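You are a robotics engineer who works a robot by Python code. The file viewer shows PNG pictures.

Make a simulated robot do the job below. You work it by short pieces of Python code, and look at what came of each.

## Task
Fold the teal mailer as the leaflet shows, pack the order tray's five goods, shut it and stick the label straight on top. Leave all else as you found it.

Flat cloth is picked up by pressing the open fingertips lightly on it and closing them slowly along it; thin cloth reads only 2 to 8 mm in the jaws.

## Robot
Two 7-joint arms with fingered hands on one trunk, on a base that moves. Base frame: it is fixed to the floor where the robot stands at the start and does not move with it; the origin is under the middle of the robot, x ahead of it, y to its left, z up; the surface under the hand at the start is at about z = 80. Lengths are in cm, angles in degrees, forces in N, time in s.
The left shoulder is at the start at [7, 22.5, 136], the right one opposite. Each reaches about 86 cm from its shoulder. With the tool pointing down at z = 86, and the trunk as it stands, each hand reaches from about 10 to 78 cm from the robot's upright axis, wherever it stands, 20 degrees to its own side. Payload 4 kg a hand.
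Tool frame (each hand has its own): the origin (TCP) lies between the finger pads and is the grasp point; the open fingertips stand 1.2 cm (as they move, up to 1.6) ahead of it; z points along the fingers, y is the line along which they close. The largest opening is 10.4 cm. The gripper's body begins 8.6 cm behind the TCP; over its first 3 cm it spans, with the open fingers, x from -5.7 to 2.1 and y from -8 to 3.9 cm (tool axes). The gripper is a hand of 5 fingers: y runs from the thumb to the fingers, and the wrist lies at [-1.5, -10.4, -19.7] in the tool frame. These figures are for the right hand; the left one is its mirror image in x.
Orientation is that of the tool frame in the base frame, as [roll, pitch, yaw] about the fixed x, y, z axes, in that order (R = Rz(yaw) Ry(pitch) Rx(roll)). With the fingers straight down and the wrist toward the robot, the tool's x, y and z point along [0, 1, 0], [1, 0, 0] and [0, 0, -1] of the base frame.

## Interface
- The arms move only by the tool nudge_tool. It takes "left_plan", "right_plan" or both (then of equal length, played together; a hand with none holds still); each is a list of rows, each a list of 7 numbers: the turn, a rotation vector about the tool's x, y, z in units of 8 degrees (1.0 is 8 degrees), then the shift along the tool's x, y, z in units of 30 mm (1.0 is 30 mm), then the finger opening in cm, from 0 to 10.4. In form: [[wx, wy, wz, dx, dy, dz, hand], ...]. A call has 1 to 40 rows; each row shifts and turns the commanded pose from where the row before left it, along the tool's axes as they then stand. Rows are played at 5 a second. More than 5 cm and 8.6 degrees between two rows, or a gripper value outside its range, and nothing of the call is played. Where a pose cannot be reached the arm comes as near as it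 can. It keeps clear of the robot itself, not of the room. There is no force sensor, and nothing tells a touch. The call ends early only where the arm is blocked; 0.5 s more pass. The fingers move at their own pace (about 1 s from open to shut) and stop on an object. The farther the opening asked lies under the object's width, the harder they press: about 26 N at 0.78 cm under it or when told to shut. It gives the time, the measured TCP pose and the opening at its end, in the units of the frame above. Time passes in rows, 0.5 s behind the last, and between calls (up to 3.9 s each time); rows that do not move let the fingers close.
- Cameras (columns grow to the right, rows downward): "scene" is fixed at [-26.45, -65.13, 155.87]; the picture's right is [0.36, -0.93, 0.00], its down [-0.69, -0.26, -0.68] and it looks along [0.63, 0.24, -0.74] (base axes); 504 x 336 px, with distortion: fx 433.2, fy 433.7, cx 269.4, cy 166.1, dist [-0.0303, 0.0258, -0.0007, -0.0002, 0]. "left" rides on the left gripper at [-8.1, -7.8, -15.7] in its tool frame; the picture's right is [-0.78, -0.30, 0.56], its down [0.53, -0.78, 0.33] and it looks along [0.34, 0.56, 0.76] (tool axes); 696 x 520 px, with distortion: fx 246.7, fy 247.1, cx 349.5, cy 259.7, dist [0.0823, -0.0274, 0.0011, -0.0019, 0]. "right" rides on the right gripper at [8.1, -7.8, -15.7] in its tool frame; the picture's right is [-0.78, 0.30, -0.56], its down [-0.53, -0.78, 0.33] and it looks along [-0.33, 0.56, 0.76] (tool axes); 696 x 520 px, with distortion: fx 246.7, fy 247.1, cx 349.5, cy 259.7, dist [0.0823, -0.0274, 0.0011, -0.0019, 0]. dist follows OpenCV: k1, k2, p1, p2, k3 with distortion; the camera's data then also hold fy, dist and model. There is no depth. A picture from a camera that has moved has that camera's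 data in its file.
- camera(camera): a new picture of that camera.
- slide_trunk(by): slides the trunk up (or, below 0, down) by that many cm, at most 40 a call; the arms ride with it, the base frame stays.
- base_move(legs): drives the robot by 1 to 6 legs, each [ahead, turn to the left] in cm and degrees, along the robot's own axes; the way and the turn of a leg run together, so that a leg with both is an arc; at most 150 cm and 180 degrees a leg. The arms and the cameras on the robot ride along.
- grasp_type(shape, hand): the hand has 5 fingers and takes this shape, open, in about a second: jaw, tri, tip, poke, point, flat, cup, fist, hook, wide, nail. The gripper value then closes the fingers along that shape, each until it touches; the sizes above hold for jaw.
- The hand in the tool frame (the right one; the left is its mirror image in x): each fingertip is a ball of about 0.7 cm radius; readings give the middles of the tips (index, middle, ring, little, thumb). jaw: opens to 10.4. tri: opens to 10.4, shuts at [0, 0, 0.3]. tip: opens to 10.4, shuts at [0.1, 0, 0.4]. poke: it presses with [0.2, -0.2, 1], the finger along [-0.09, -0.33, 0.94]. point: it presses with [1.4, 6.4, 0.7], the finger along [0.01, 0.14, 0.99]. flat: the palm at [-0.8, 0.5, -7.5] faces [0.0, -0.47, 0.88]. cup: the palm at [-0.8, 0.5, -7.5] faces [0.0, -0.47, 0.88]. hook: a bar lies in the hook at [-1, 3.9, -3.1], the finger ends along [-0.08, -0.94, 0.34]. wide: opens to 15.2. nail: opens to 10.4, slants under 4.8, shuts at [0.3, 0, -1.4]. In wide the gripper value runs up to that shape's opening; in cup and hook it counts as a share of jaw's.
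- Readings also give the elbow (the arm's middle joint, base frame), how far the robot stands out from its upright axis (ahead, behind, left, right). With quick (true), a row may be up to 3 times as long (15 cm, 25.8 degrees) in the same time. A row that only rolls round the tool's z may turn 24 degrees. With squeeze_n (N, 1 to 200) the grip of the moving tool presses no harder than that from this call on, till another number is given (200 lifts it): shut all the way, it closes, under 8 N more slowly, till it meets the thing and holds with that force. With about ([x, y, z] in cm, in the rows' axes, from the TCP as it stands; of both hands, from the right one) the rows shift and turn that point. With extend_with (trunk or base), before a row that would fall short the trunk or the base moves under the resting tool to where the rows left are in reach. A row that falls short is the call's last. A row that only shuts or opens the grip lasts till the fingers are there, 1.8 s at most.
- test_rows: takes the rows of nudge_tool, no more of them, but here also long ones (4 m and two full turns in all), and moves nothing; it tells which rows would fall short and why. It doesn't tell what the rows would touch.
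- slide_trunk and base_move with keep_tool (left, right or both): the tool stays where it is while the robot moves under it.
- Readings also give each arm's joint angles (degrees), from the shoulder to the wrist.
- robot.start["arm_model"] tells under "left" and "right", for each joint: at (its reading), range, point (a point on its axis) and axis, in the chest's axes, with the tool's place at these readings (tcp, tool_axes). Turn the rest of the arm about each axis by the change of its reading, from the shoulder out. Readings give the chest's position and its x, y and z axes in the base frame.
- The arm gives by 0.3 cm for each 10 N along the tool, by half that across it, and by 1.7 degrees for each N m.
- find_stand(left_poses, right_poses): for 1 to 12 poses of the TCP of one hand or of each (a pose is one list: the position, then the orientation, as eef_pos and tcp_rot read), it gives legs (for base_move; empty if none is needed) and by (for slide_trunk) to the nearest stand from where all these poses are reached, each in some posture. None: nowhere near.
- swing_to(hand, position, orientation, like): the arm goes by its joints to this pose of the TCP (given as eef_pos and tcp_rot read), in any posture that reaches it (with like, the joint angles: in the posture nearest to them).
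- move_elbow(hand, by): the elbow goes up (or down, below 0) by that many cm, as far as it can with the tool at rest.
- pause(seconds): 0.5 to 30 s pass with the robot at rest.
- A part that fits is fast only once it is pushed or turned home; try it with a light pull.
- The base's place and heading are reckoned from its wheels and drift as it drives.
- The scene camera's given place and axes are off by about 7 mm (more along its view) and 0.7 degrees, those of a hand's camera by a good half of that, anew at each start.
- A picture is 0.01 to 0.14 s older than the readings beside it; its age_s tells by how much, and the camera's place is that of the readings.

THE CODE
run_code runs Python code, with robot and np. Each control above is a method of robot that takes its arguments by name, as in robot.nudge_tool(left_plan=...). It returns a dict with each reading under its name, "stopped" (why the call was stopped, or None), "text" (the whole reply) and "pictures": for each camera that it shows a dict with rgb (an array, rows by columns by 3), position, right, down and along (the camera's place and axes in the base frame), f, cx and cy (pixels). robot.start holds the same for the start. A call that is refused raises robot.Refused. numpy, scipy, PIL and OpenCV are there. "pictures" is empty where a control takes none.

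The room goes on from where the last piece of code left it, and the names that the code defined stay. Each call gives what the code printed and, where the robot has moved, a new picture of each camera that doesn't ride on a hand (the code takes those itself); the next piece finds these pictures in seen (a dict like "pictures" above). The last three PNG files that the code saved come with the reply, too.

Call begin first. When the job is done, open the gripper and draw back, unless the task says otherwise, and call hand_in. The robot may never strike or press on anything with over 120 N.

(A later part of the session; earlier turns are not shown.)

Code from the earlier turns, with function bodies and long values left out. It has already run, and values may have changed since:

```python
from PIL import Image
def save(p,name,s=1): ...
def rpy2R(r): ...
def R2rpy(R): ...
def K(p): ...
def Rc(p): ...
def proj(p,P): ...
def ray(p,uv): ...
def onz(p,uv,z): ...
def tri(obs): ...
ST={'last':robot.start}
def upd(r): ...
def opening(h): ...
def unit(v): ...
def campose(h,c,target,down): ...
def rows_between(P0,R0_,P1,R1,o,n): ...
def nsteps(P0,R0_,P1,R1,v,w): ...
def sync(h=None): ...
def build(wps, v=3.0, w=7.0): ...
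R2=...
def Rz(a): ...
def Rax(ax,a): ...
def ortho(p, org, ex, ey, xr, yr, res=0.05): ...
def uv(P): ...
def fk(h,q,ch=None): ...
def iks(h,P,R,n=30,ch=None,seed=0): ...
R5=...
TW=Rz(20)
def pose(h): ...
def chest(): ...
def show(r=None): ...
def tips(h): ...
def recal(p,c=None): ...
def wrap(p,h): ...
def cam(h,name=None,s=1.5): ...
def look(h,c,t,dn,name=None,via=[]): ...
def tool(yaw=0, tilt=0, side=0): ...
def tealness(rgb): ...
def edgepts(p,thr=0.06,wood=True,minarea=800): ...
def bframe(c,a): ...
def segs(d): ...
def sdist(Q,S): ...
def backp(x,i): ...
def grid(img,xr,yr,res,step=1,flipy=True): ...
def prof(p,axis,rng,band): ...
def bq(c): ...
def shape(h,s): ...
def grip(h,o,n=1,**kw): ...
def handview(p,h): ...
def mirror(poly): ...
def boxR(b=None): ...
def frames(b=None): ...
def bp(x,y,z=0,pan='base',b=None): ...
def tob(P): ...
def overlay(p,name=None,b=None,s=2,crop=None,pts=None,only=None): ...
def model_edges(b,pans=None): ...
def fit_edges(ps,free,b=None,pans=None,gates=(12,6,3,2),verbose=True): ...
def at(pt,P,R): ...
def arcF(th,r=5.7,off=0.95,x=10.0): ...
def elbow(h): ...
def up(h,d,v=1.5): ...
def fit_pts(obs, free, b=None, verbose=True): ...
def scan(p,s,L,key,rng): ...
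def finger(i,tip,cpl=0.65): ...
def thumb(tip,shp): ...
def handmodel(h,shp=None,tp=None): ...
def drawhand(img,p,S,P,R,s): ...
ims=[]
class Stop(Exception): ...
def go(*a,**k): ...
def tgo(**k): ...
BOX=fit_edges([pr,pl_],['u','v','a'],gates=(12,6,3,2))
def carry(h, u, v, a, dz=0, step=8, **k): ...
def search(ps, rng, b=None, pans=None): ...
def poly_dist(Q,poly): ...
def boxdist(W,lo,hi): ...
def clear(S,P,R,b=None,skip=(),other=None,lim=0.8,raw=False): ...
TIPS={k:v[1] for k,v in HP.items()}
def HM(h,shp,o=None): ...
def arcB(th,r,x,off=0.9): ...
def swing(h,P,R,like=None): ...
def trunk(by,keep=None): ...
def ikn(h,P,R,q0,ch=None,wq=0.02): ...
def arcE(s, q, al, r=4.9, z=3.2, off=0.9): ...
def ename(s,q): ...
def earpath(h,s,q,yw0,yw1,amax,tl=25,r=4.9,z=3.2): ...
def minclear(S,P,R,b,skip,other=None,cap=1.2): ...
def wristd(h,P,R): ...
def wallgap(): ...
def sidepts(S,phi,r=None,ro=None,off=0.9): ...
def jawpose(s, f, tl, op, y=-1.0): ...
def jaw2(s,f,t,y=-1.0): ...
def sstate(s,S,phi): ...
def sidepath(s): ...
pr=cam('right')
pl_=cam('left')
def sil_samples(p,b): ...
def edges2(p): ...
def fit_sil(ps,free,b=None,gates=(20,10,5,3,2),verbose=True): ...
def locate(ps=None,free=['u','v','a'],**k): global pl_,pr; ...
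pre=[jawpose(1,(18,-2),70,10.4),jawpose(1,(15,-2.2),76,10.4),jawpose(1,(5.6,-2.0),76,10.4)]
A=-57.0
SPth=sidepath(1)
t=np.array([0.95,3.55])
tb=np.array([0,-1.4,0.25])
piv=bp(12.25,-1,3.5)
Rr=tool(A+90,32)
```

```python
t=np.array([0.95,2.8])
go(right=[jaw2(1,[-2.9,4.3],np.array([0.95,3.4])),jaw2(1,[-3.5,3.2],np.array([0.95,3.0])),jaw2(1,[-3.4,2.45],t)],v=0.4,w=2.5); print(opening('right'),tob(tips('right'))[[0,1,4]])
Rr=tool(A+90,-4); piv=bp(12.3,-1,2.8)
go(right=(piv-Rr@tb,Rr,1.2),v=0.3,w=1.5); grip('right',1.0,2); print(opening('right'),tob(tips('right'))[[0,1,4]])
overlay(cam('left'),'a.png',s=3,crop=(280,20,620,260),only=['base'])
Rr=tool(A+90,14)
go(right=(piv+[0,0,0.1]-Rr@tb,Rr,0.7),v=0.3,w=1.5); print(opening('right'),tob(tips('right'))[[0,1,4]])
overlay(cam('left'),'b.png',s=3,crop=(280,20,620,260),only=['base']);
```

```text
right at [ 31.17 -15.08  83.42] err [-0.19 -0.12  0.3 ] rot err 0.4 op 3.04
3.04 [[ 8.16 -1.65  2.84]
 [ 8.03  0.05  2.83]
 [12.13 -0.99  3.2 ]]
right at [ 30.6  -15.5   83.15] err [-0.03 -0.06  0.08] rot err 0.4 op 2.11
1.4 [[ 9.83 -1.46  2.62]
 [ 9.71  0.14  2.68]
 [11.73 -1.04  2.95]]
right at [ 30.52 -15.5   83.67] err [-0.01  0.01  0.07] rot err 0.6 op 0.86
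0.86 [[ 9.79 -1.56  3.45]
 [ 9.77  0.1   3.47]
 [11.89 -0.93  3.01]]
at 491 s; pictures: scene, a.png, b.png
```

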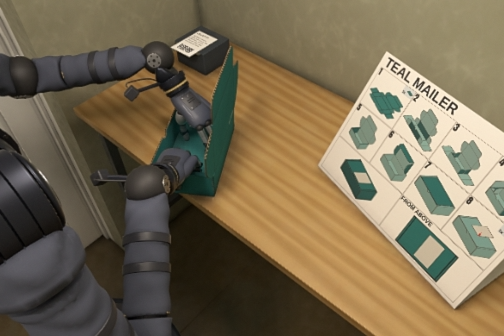

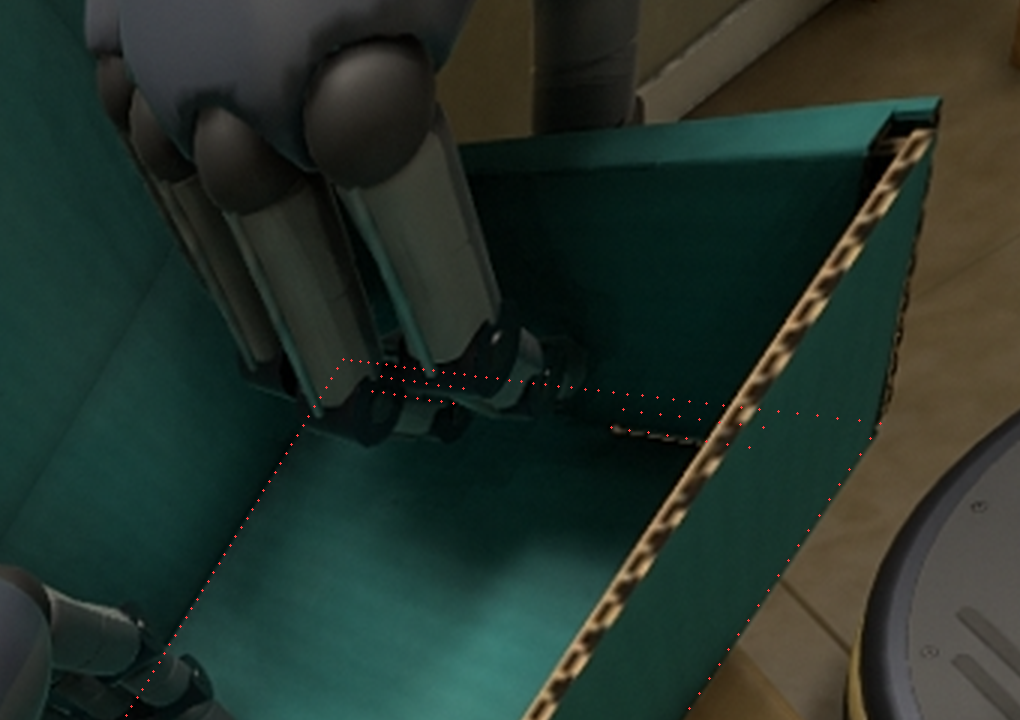

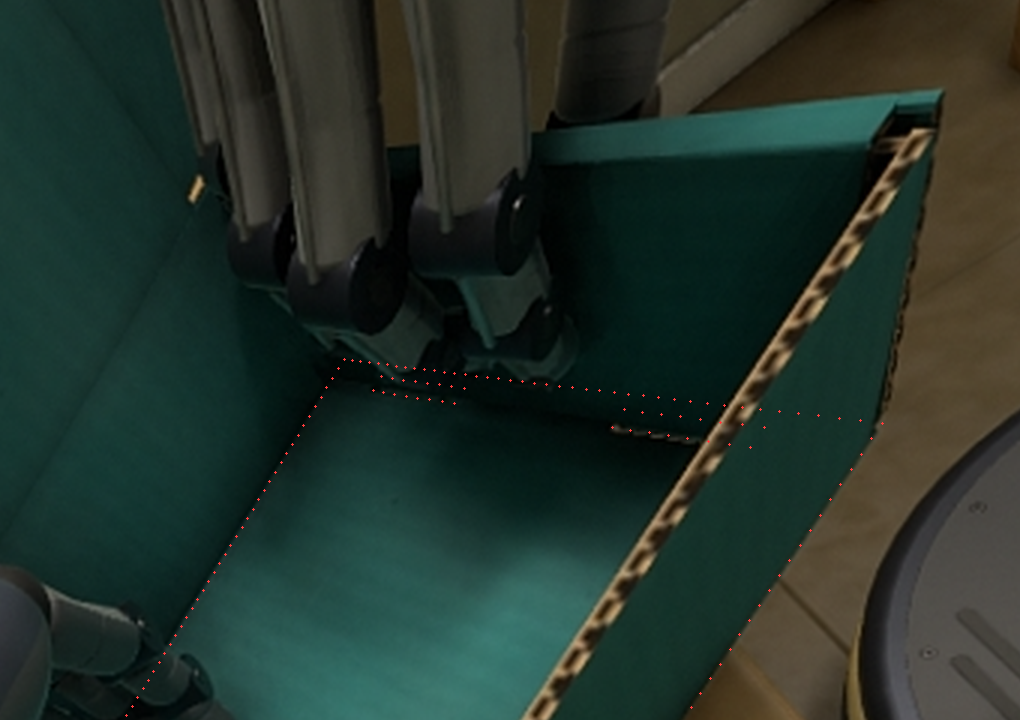

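```python
Rr=tool(A+90,6)
go(right=(piv-[0,0,0.15]-Rr@tb,Rr,0.3),v=0.3,w=1.5); print(opening('right'))
grip('right',2.0); grip('right',4.0)
BOX.update(sstate(1,90,180))
go(right=(bp(11,-1,8),tool(A+90,10)),v=1.5); go(left=(bp(-3.5,-0.5,2.5),None),v=1)
trunk(11)
p1=cam('left'); p2=cam('right'); locate([p1,p2],free=['u','v','a','B','F'])
overlay(p1,'l.png',s=2,only=[]); overlay(p2,'r.png',s=2,only=[]); show()
```

```text
right at [ 30.57 -15.6   83.51] err [-0.02 -0.13  0.35] rot err 0.8 op 0.8
0.8
right at [ 30.47 -15.73  88.22] err [-0.06 -0.23  0.1 ] rot err 0.4 op 4.04
left at [43.04 -8.   82.56] err [ 0.08  0.02 -0.06] rot err 0.3 op 6.6
{'u': 40.79, 'v': -10.99, 'a': -57.55, 'B': 88.63, 'F': 109.5} n 1079 of 1882 med 0.61
t 498.2 stopped: None chest [ -8.1  -10.24 131.79]
  left [43.07 -8.15 93.45] [-179.8   -0.1    3.2] op 6.6 jaw q [ 43.  23. -52.  87.  71. -71. -44.] el [ 21.19  23.54 109.83]
  right [ 30.47 -15.56  99.13] [170.1  -0.3 123.2] op 4.04 jaw q [  3.  22. -35. 137.  12. -78.  14.] el [  2.14 -44.09 100.7 ]
at 498 s; pictures: scene, l.png, r.png
```

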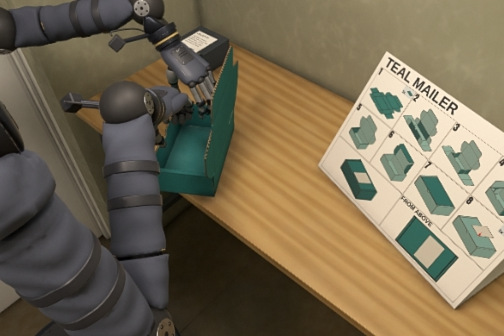

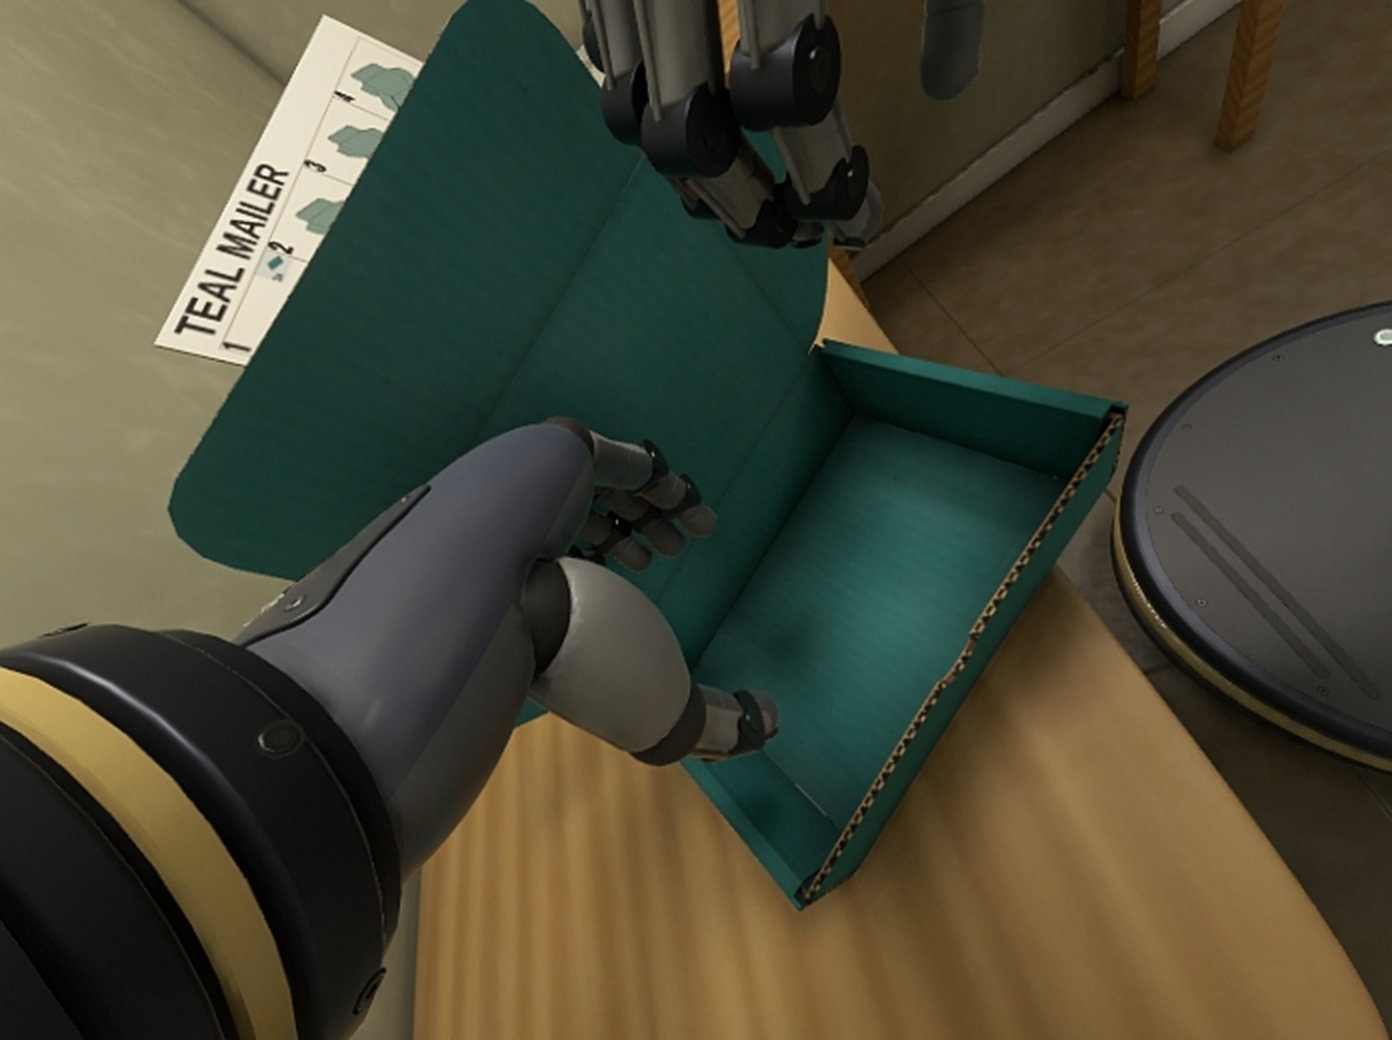

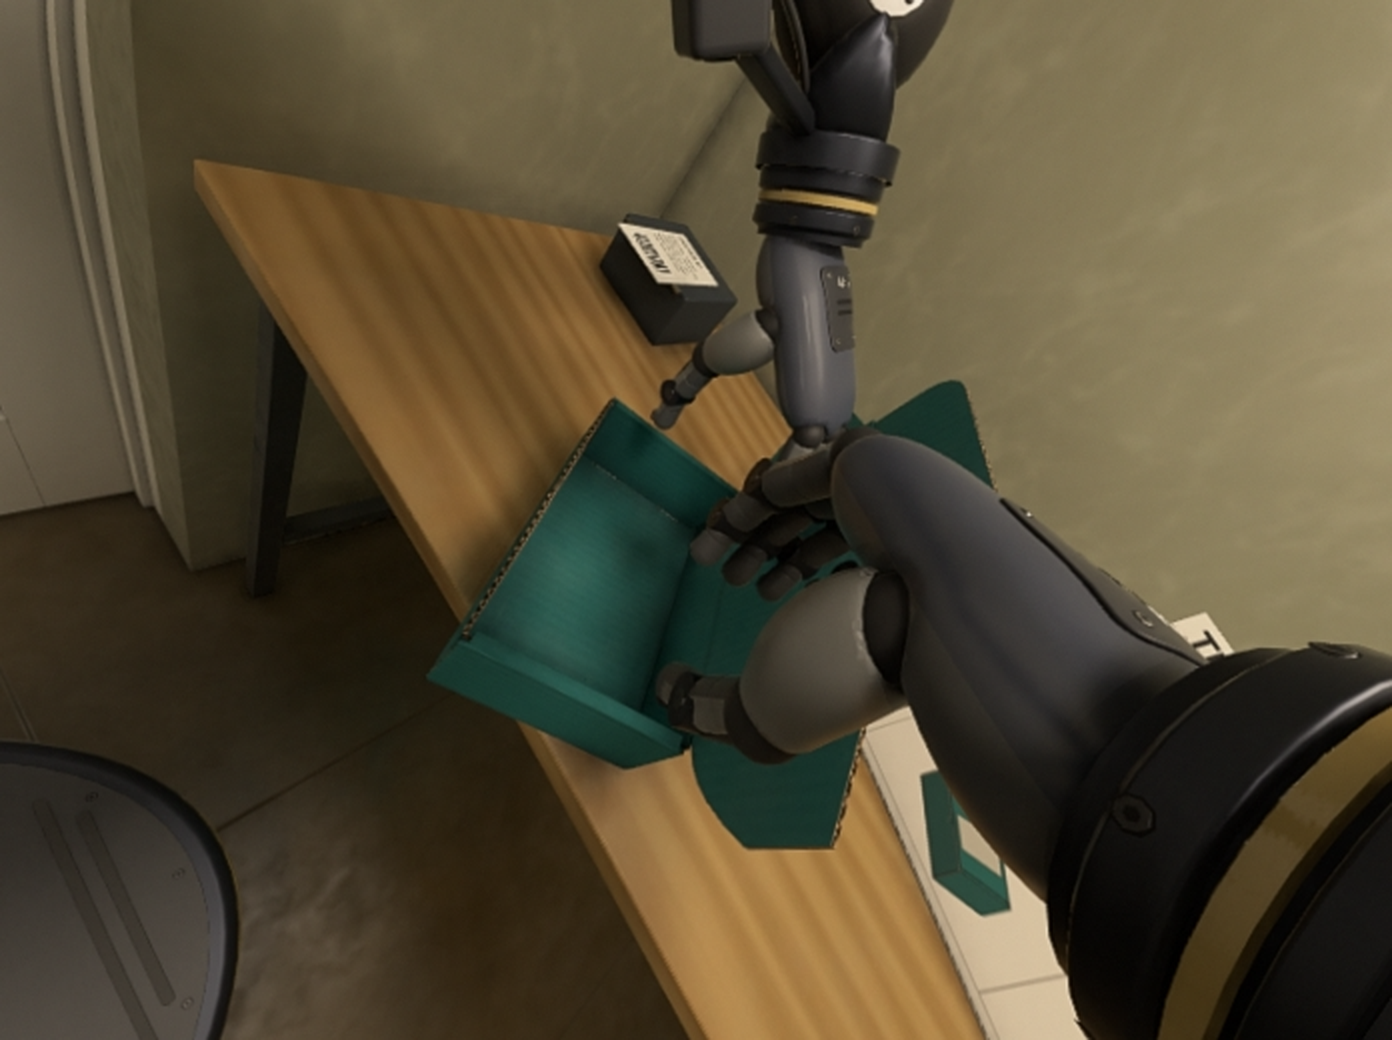

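```python
BOX['F']=90
tgo(left=[([38,2,95],tool(-60,5)),([28,14,94],tool(-25,25))],v=2.5)
tgo(right=(bp(11,-1.5,9),tool(A+90,5)),v=2)
A=locate(free=['u','v','a','B'])
go(right=(bp(11,-1.5,4.6),tool(A+90,0)),v=1.2); grip('right',0.2,squeeze_n=14); print(opening('right'))
carry('right',42.5,-20,-35); locate(); carry('right',42,-34,-20); locate(); carry('right',41.5,-46,-17,v=0.8); locate(); show()
overlay(pr,'r.png',s=1.5); overlay(pl_,'l.png',s=1.5);
```

```text
left at [27.82 13.96 94.12] err [-0.18 -0.04  0.12] rot err 0.4 op 6.64
right at [ 30.78 -15.53  89.36] err [0.07 0.09 0.24] rot err 0.3 op 4.04
{'u': 40.52, 'v': -10.45, 'a': -57.36, 'B': 86.98} n 1229 of 1606 med 0.27
right at [ 30.38 -15.03  84.92] err [-0.06  0.09  0.2 ] rot err 0.3 op 4.04
0.82
right at [ 35.   -28.19  84.83] err [ 0.04 -0.04  0.11] rot err 0.5 op 0.62
{'u': 43.38, 'v': -20.76, 'a': -41.13} n 1112 of 1492 med 0.41
right at [ 36.85 -43.89  84.85] err [0.04 0.04 0.13] rot err 0.4 op 0.62
{'u': 42.09, 'v': -34.17, 'a': -20.78} n 926 of 1357 med 0.39
Traceback (most recent call last):
  File "code82", line 7, in <module>
    carry('right',42.5,-20,-35); locate(); carry('right',42,-34,-20); locate(); carry('right',41.5,-46,-17,v=0.8); locate(); show()
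                                                                                ~~~~~^^^^^^^^^^^^^^^^^^^^^^^^^^^^
TypeError: carry() got multiple values for argument 'v'
at 515 s; pictures: scene
```

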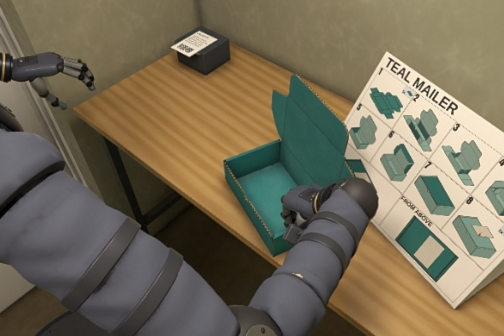

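```python
carry('right',41.5,-44,-17); grip('right',4,squeeze_n=200); up('right',6)
tgo(right=([28,-45,95],tool(10,15)),v=2.5)
A=locate(free=['u','v','a','B']); show(); print(TW[:2,:2]@ST['last']['robot x, y, heading'][:2],ST['last']['robot x, y, heading'][2]+20, ST['last']['stands out'])
overlay(pr,'r.png',s=1.5);
```

```text
right at [ 36.87 -54.08  84.82] err [-0.01  0.01  0.1 ] rot err 0.5 op 0.69
right at [ 28.02 -44.84  95.11] err [0.02 0.16 0.11] rot err 0.4 op 4.0
{'u': 41.49, 'v': -44.08, 'a': -17.29, 'B': 86.64} n 683 of 943 med 0.19
t 522.7 stopped: None chest [ -8.   -10.18 131.55]
  left [27.8  14.05 94.19] [154.7   0.1  64.6] op 6.64 jaw q [-45.  48.   3. 132.  22. -18.  14.] el [-14.6   36.92 114.56]
  right [ 28.02 -44.84  95.11] [164.9  -0.3  99.8] op 4.0 jaw q [ 25.  95. -80. 132. 149.  32. -71.] el [ -1.8  -65.77 132.89]
[ -8.01 -10.27] -0.6999999999999993 [42.0, 27.0, 55.2, 62.3]
at 523 s; pictures: scene, r.png
```

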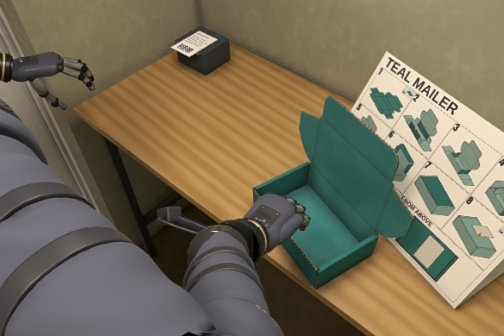

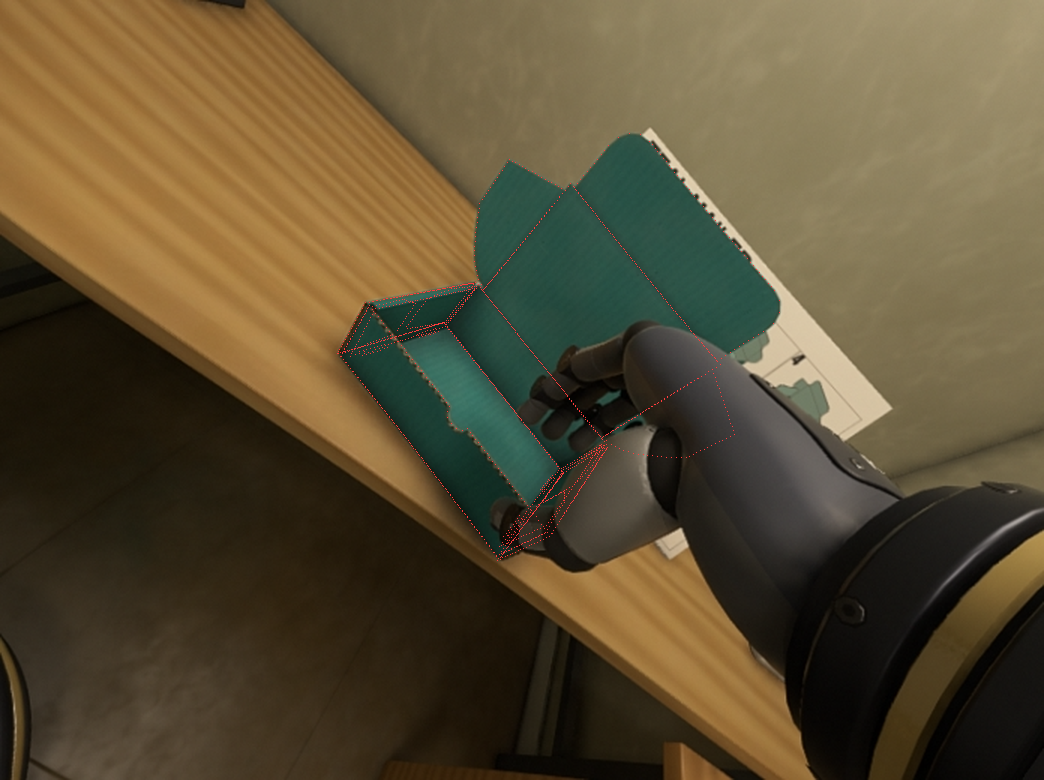

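```python
R5w=wrap(R5,'right'); R2w=wrap(R2,'right')
print(tri([(R2w,np.array([712,820])/2),(R5w,np.array([357,213])/1.5)]))
print(onz(R5w,np.array([[343,398],[548,440],[325,308],[530,365]])/1.5,0))
trunk(12)
tgo(left=([36,10,113],tool(-15,40)),right=([36,-32,113],tool(15,40)),v=2.5); show(); print(ST['last']['stands out'])
```

```text
(array([ 30.31, -81.4 ,  75.44]), [0.10586568376405127, 0.10586568376405797])
[[  25.3   -84.88    0.  ]
 [ -45.16  -86.21    0.  ]
 [  36.48 -111.57    0.  ]
 [ -35.46 -115.09    0.  ]]
left at [ 35.91   9.99 112.92] err [-0.09 -0.01 -0.08] rot err 0.3 op 6.64
right at [ 35.96 -32.04 113.12] err [-0.04 -0.04  0.12] rot err 0.4 op 4.0
t 526.6 stopped: None chest [ -7.97 -10.24 143.65]
  left [ 35.91   9.99 112.92] [140.2  -0.1  75.2] op 6.64 jaw q [-28.  26.  -2. 135.  10. -26.  12.] el [-13.01  26.82 116.44]
  right [ 35.96 -32.04 113.12] [140.1   0.  104.6] op 4.0 jaw q [ 31.  74. -82. 134. 132.  51. -72.] el [  4.09 -63.97 134.57]
[48.5, 27.0, 43.9, 60.5]
at 527 s; pictures: scene
```

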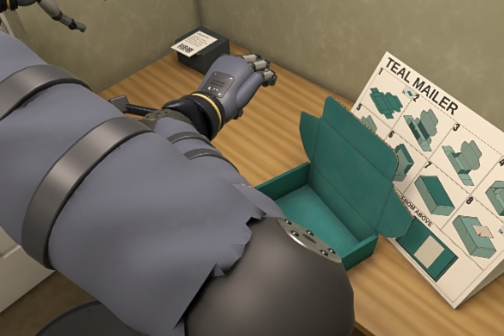

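```python
def base(legs,keep=None):
    r=upd(robot.base_move(legs=legs,**({'keep_tool':keep} if keep else {}))); sync()
    print('base',TW[:2,:2]@r['robot x, y, heading'][:2],round(r['robot x, y, heading'][2]+20,1),r['stopped'])
    if r['stopped']: raise Stop(r['stopped'])
base([[0,-72],[40,0],[0,72]]); show()
pr=cam('right'); pl_=cam('left'); overlay(pr,'r.png',s=1.5); overlay(pl_,'l.png',s=1.5);
```

```text
base [  3.85 -47.88] 0.7 None
t 535.6 stopped: None chest [  4.47 -47.99 143.69]
  left [ 47.83 -26.47 112.94] [140.3   0.   76.6] op 6.64 jaw q [-28.  26.  -2. 135.  10. -26.  12.] el [ -1.37 -11.28 116.29]
  right [ 49.08 -68.66 113.26] [140.   -0.1 106. ] op 4.0 jaw q [ 31.  74. -82. 134. 132.  51. -72.] el [  18.22 -101.61  134.76]
at 536 s; pictures: scene, r.png, l.png
```

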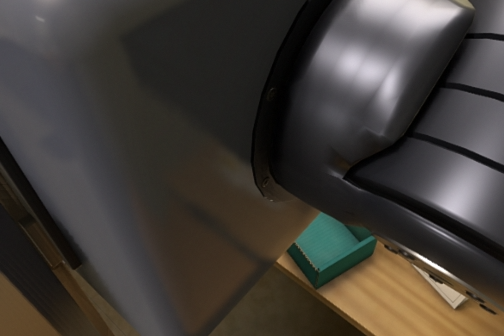

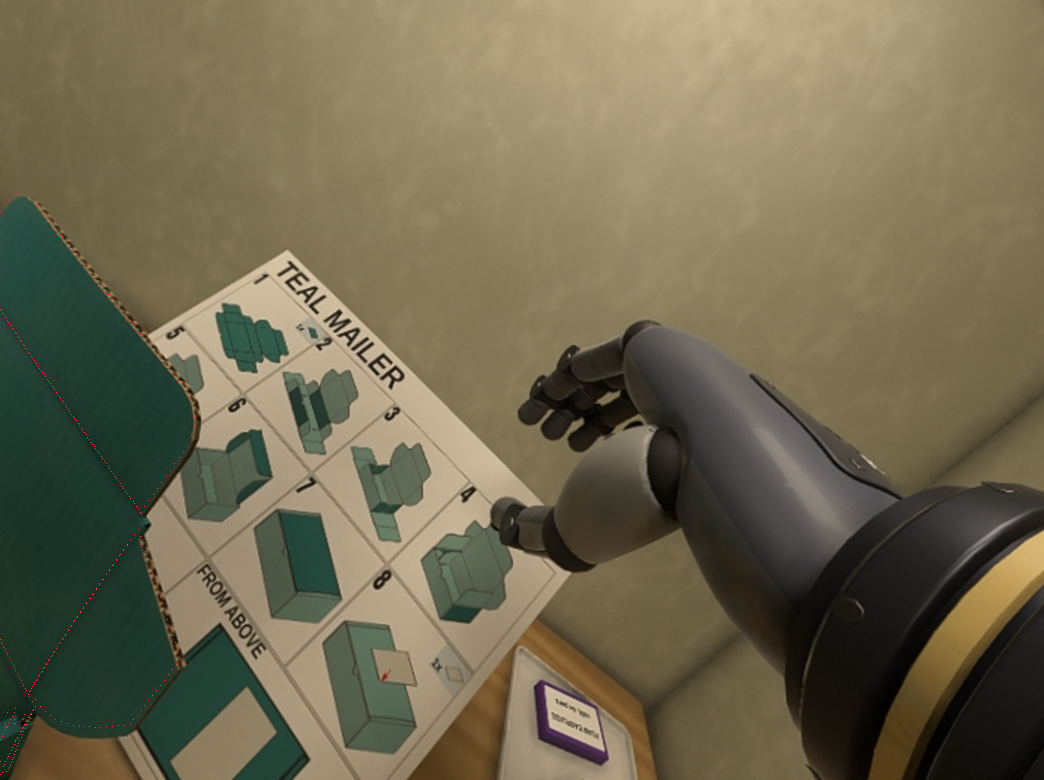

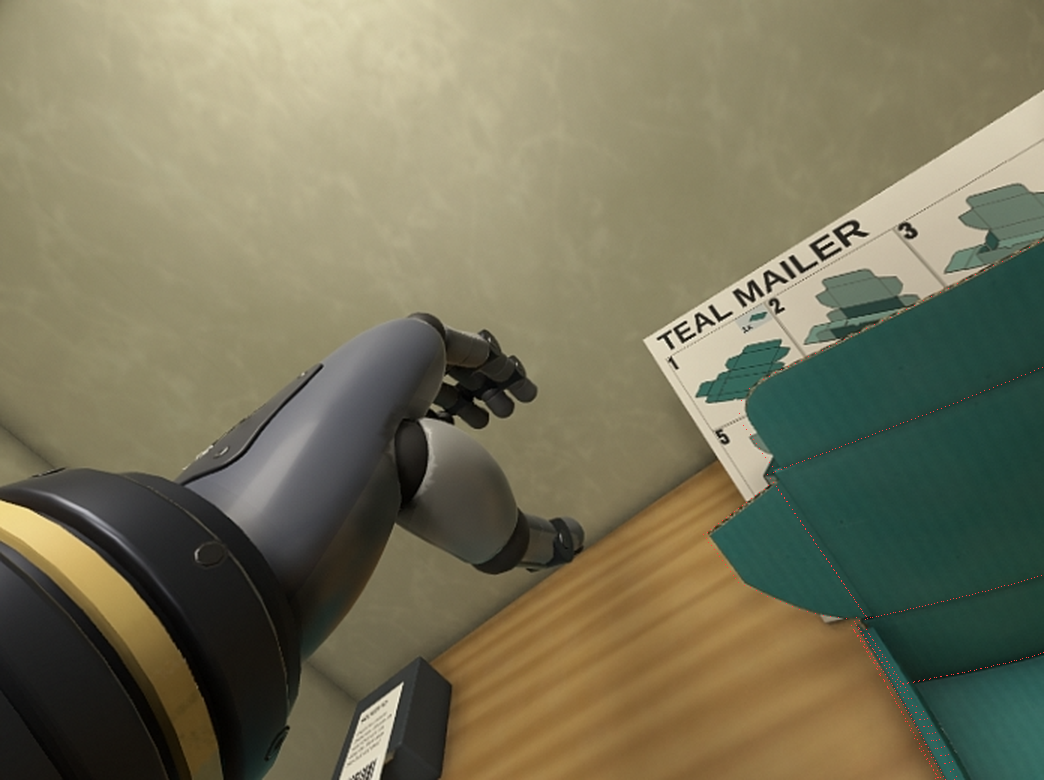

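```python
tgo(right=[([48,-92,113],tool(-10,25)),([55,-103,108],tool(-25,5))],left=[([47,-18,110],tool(-25,25)),([42,-16,108],tool(-45,12))],v=2.5)
trunk(-10); show()
T1=cam('right','r.png',2)
tgo(right=([62,-105,95],tool(-10,-8)),v=2.5); T2=cam('right'); show()
ims=[grid(ortho(p,[0,0,82],[0,-1,0],[-1,0,0],(86,114),(-79,-38),0.04),(86,114),(-79,-38),0.04,step=2) for p in(T1,T2)]
Image.fromarray(np.hstack(ims)).save('a.png')
```

```text
left at [ 42.16 -16.09 108.02] err [ 0.16 -0.09  0.02] rot err 0.5 op 6.64
right at [  54.71 -102.99  107.84] err [-0.29  0.01 -0.16] rot err 0.4 op 3.99
t 542.1 stopped: None chest [  4.51 -47.91 133.62]
  left [ 42.02 -16.13  97.91] [167.6  -0.2  45.2] op 6.64 jaw q [-40.  69.  14. 121.  92. -32. -41.] el [  5.19   5.79 123.63]
  right [  54.64 -102.95   97.97] [175.1   0.2  65.1] op 3.99 jaw q [-54. 133. -16.  96. 164.  21.  -9.] el [ 31.01 -94.37 145.18]
Traceback (most recent call last):
  File "code86", line 5, in <module>
    tgo(right=([62,-105,95],tool(-10,-8)),v=2.5); T2=cam('right'); show()
    ~~~^^^^^^^^^^^^^^^^^^^^^^^^^^^^^^^^^^^^^^^^^
  File "code38", line 15, in tgo
    if not ok: raise Stop(s.getvalue())
               ^^^^^^^^^^^^^^^^^^^^^^^^
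Stop: TEST right hand would fall short: row 3 (row 3: joint 1, 5 at its end (1 is at the shoulder); short by 2.9 cm and 7.0 degrees; another posture of the arm reaches the last pose; with extend_with the robot looks for a place from which the rows are in reach)
at 542 s; pictures: scene, r.png
```

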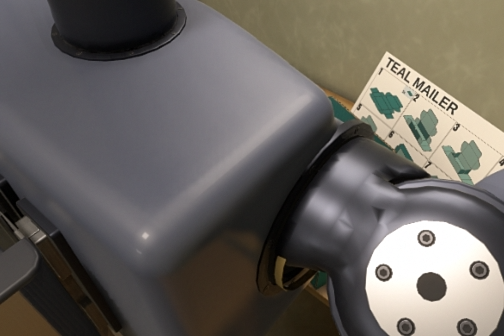

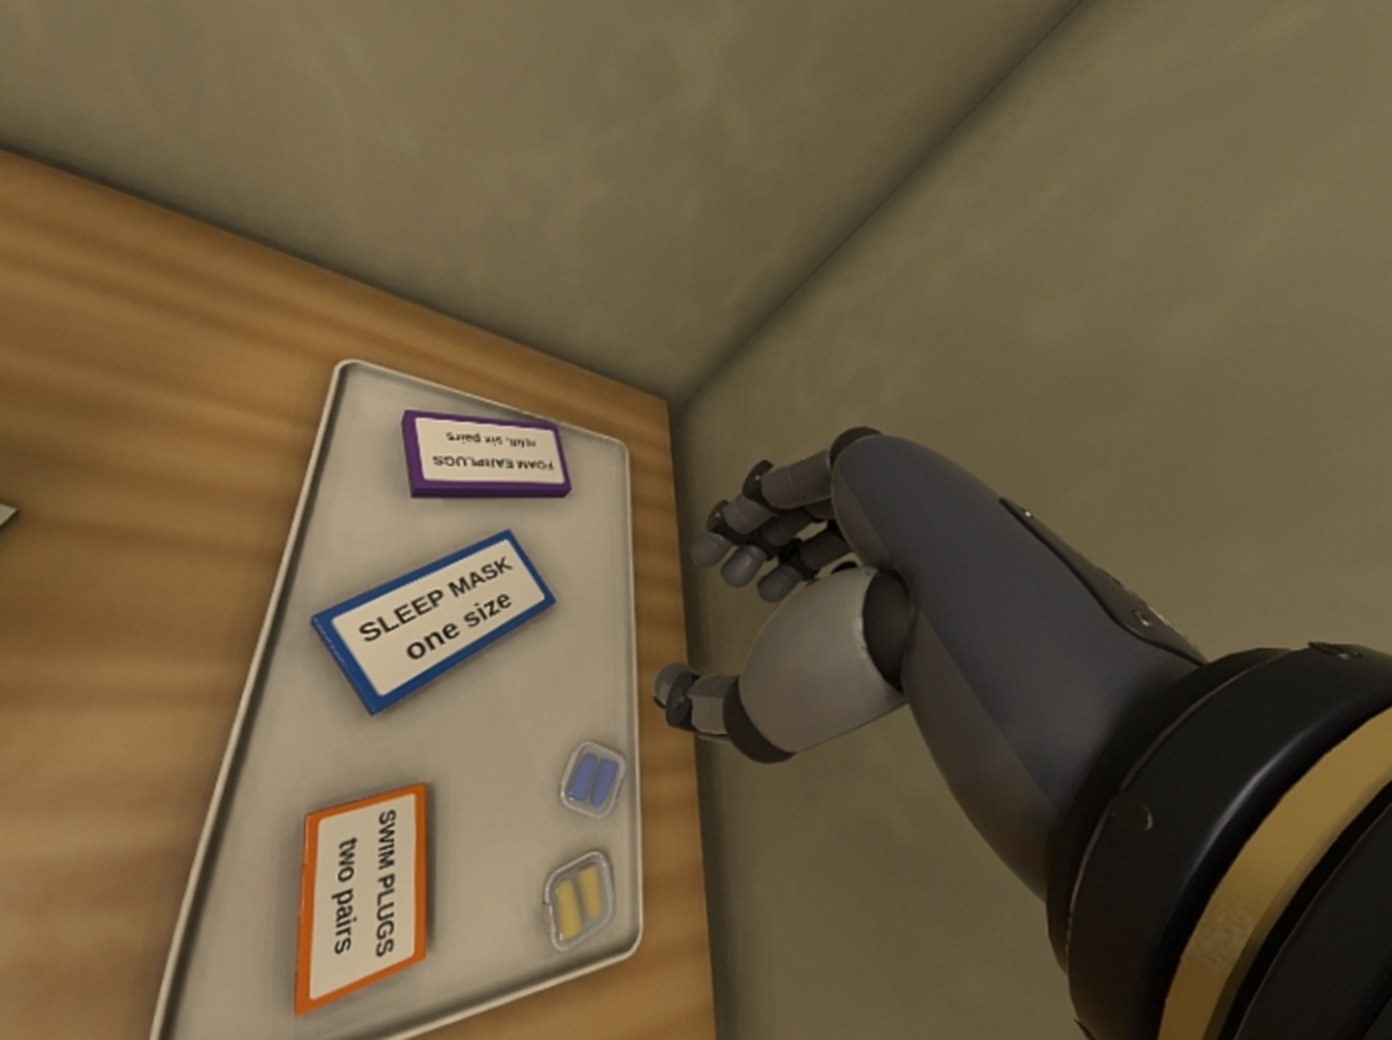

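```python
Pn,Rn=np.array([48,-98,101.]),tool(0,0)
q,e,el=ikn('right',Pn,Rn,[20,50,-40,110,10,-60,30]); print(q.round(0),e,el)
try: swing('right',Pn,Rn,like=q)
except robot.Refused as ex:
    print(ex)
    for m,q,e in iks('right',Pn,Rn,n=14): print('   ',round(m),q.round(0),e.round(0))
show()
```

```text
[-16.  48.  29. 108.  56. -70.  -4.] 0.0022330680185642204 [  7.79 -95.6  112.74]
swung right [-0.19 -0.05  0.08] [-16.  48.  29. 108.  55. -70.  -4.] [  8.07 -95.23 113.15]
t 545.5 stopped: None chest [  4.55 -47.94 133.77]
  left [ 42.02 -16.18  97.88] [167.6  -0.2  45.2] op 6.64 jaw q [-40.  69.  14. 121.  92. -32. -41.] el [  5.19   5.79 123.63]
  right [ 47.81 -98.05 101.08] [-179.9    0.1   89.8] op 3.99 jaw q [-16.  48.  29. 108.  55. -70.  -4.] el [  8.07 -95.23 113.15]
at 546 s; pictures: scene
```

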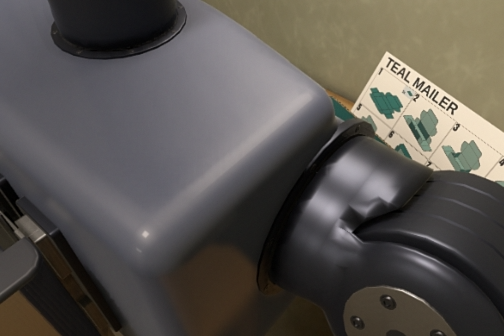

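```python
tgo(right=([43,-103,92],tool(-25,10)),v=2.5); T2=cam('right','r.png',2)
tgo(right=([56,-109,93],tool(-5,0)),v=2.5); T3=cam('right','l.png',2); show()
ims=[grid(ortho(p,[0,0,82],[0,-1,0],[-1,0,0],(86,114),(-79,-38),0.05),(86,114),(-79,-38),0.05,step=2) for p in(T1,T2,T3)]
Image.fromarray(np.hstack(ims)).save('a.png')
```

```text
right at [  43.18 -103.2    91.92] err [ 0.18 -0.2  -0.08] rot err 0.2 op 3.99
right at [  56.49 -108.86   92.95] err [ 0.49  0.14 -0.05] rot err 0.1 op 3.99
t 549.2 stopped: None chest [  4.58 -47.96 133.77]
  left [ 42.12 -16.17  97.98] [167.6  -0.2  45.2] op 6.64 jaw q [-40.  69.  14. 121.  92. -32. -41.] el [  5.19   5.79 123.63]
  right [  56.49 -108.86   92.95] [-179.9    0.    85.1] op 3.99 jaw q [ 12.  49.  11.  65.  57. -58. -24.] el [ 18.19 -95.32 113.22]
at 549 s; pictures: scene, r.png, l.png, a.png
```

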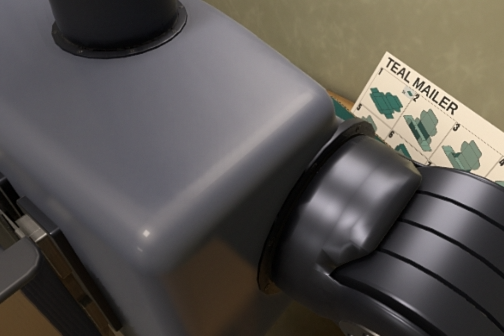

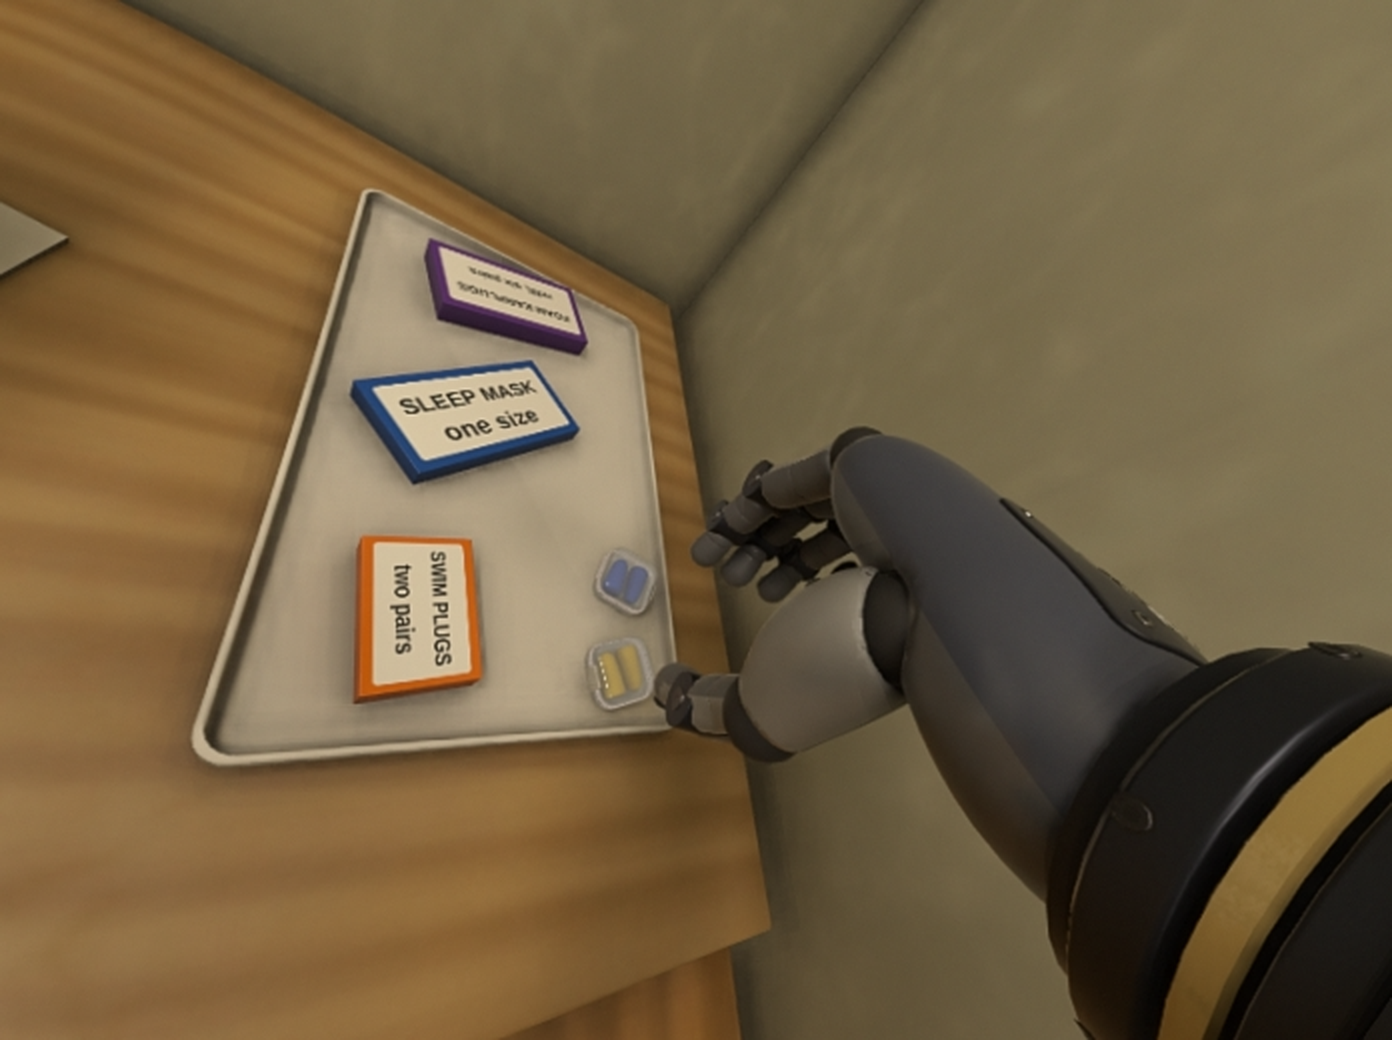

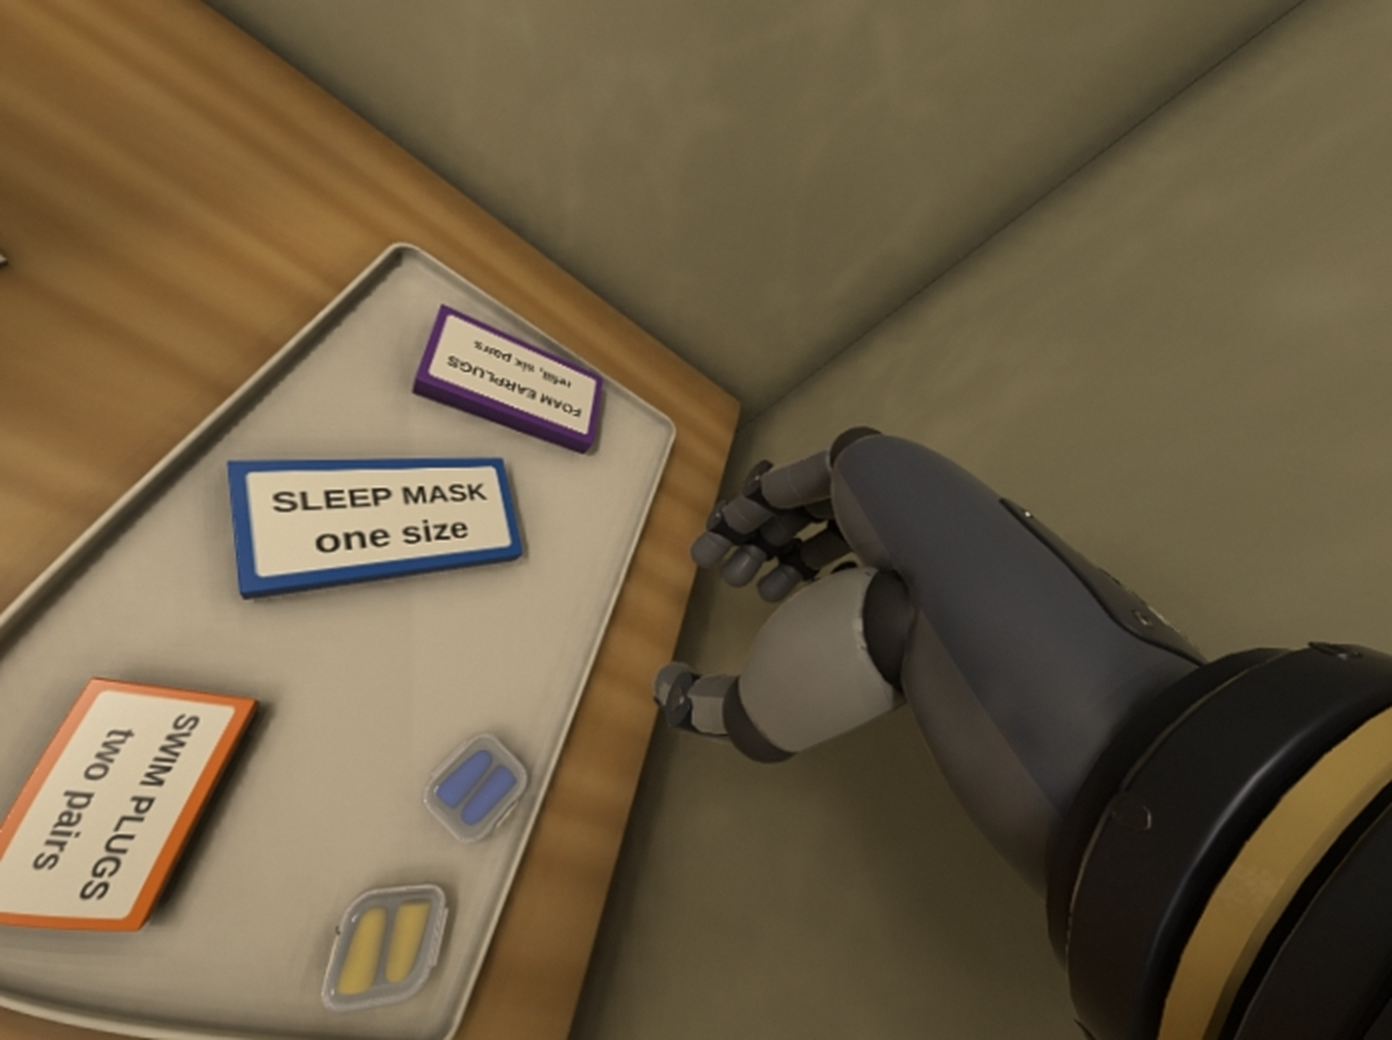

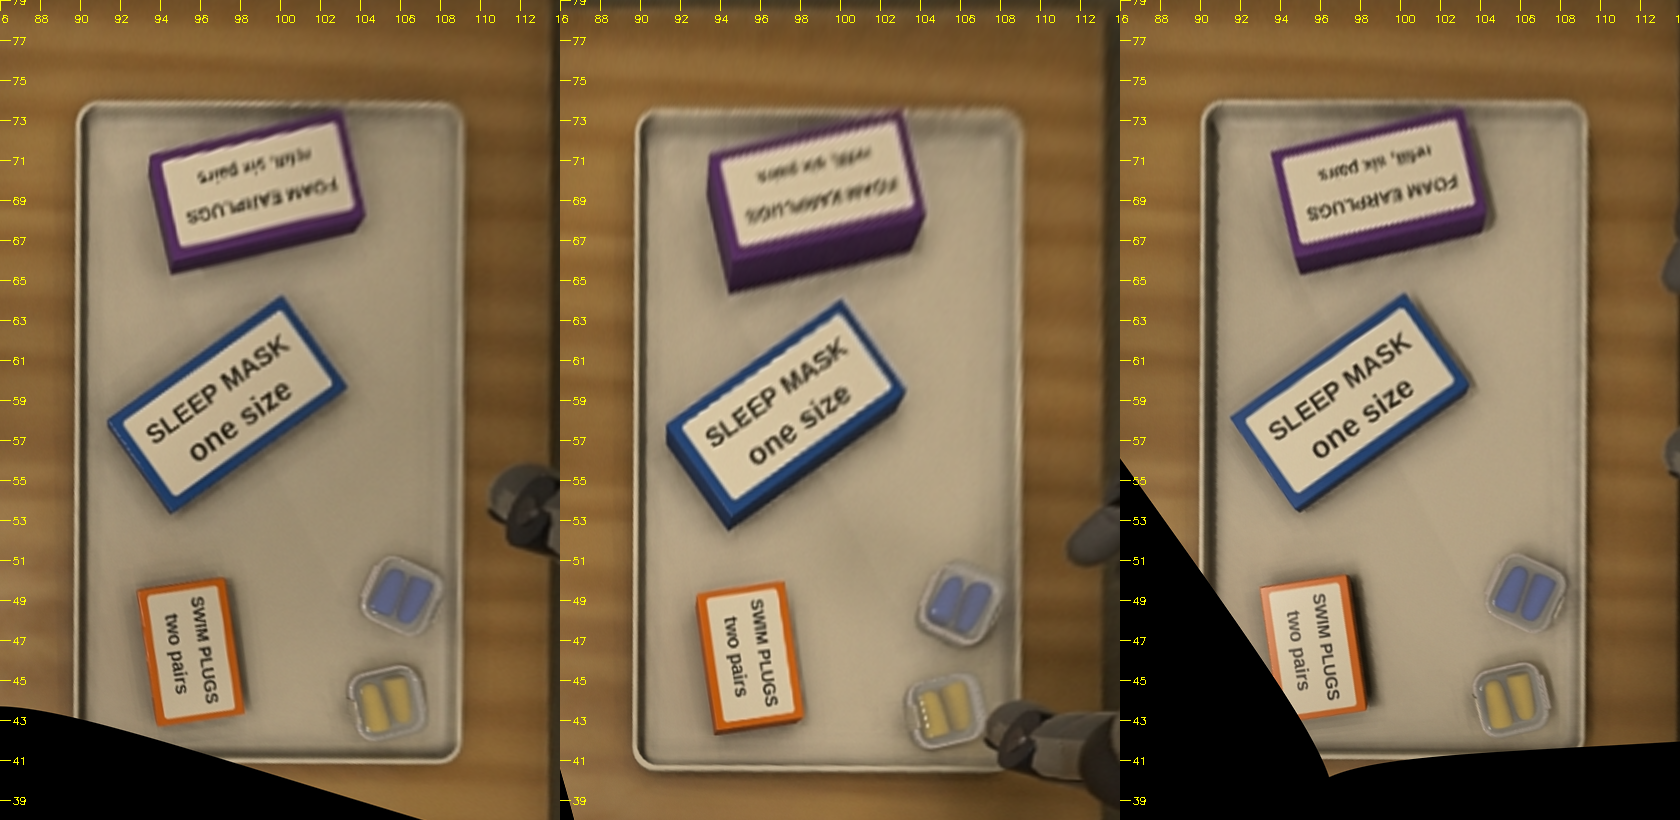

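```python
def t3(*L): 
    X,e=tri([(p,np.array(u)/2) for p,u in L]); return X.round(2),np.round(max(e),2)
print('purple top',t3((T2,(430,238)),(T3,(442,306)),(T1,(405,411))),'bottom',t3((T2,(437,320)),(T3,(413,394)),(T1,(411,497))))
print('blue top',t3((T2,(533,361)),(T3,(503,459)),(T1,(511,530))), t3((T2,(416,483)),(T3,(242,599))))
print('orange top',t3((T2,(472,539)),(T3,(255,699)),(T1,(426,784))))
print('case',t3((T2,(624,581)),(T3,(477,787)),(T1,(593,779))),t3((T2,(617,674)),(T3,(385,947)),(T1,(578,901))))
print('rim',t3((T2,(372,189)),(T3,(400,243)),(T1,(345,361))))
print('wall corner',t3((T2,(681,314)),(T3,(748,424)),(T1,(682,404))))
d=ray(T2,np.array([[915,5]])/2)[0]; o=T2['position']; print(o+d*(83.5-o[0])/d[0])
tgo(right=([50,-104,92],tool(0,0)),v=2.5)
shape('right','tri'); grip('right',5); print(ST['last']['right_fingertips']); TIPS[('tri',None)]=np.array(ST['last']['right_fingertips'])
p=cam('right'); Image.fromarray(np.hstack([grid(ortho(q,[0,0,81.3],[0,-1,0],[-1,0,0],(100,112),(-54,-38),0.02),(100,112),(-54,-38),0.02) for q in (T3,T1)])).save('a.png')
```

```text
purple top (array([ 71.23, -93.56,  81.98]), np.float64(0.09)) bottom (array([ 66.25, -94.74,  80.18]), np.float64(0.06))
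blue top (array([  64.39, -100.34,   81.68]), np.float64(0.11)) (array([ 53.55, -94.71,  80.51]), np.float64(0.06))
orange top (array([ 50.14, -97.32,  81.74]), np.float64(0.16))
case (array([  49.22, -106.5 ,   81.  ]), np.float64(0.07)) (array([  43.59, -105.76,   80.81]), np.float64(0.09))
rim (array([ 73.83, -90.17,  81.61]), np.float64(0.02))
wall corner (array([  81.4 , -116.59,   79.98]), np.float64(0.65))
[  83.5  -117.58  107.67]
right at [  50.34 -103.95   91.92] err [ 0.34  0.05 -0.08] rot err 0.2 op 3.99
[[0.82, 3.13, 0.39], [-0.91, 3.13, 0.41], [-2.5, -0.82, -5.49], [-3.63, -0.81, -6.26], [0.01, -3.15, 0.23]]
at 553 s; pictures: scene, a.png
```

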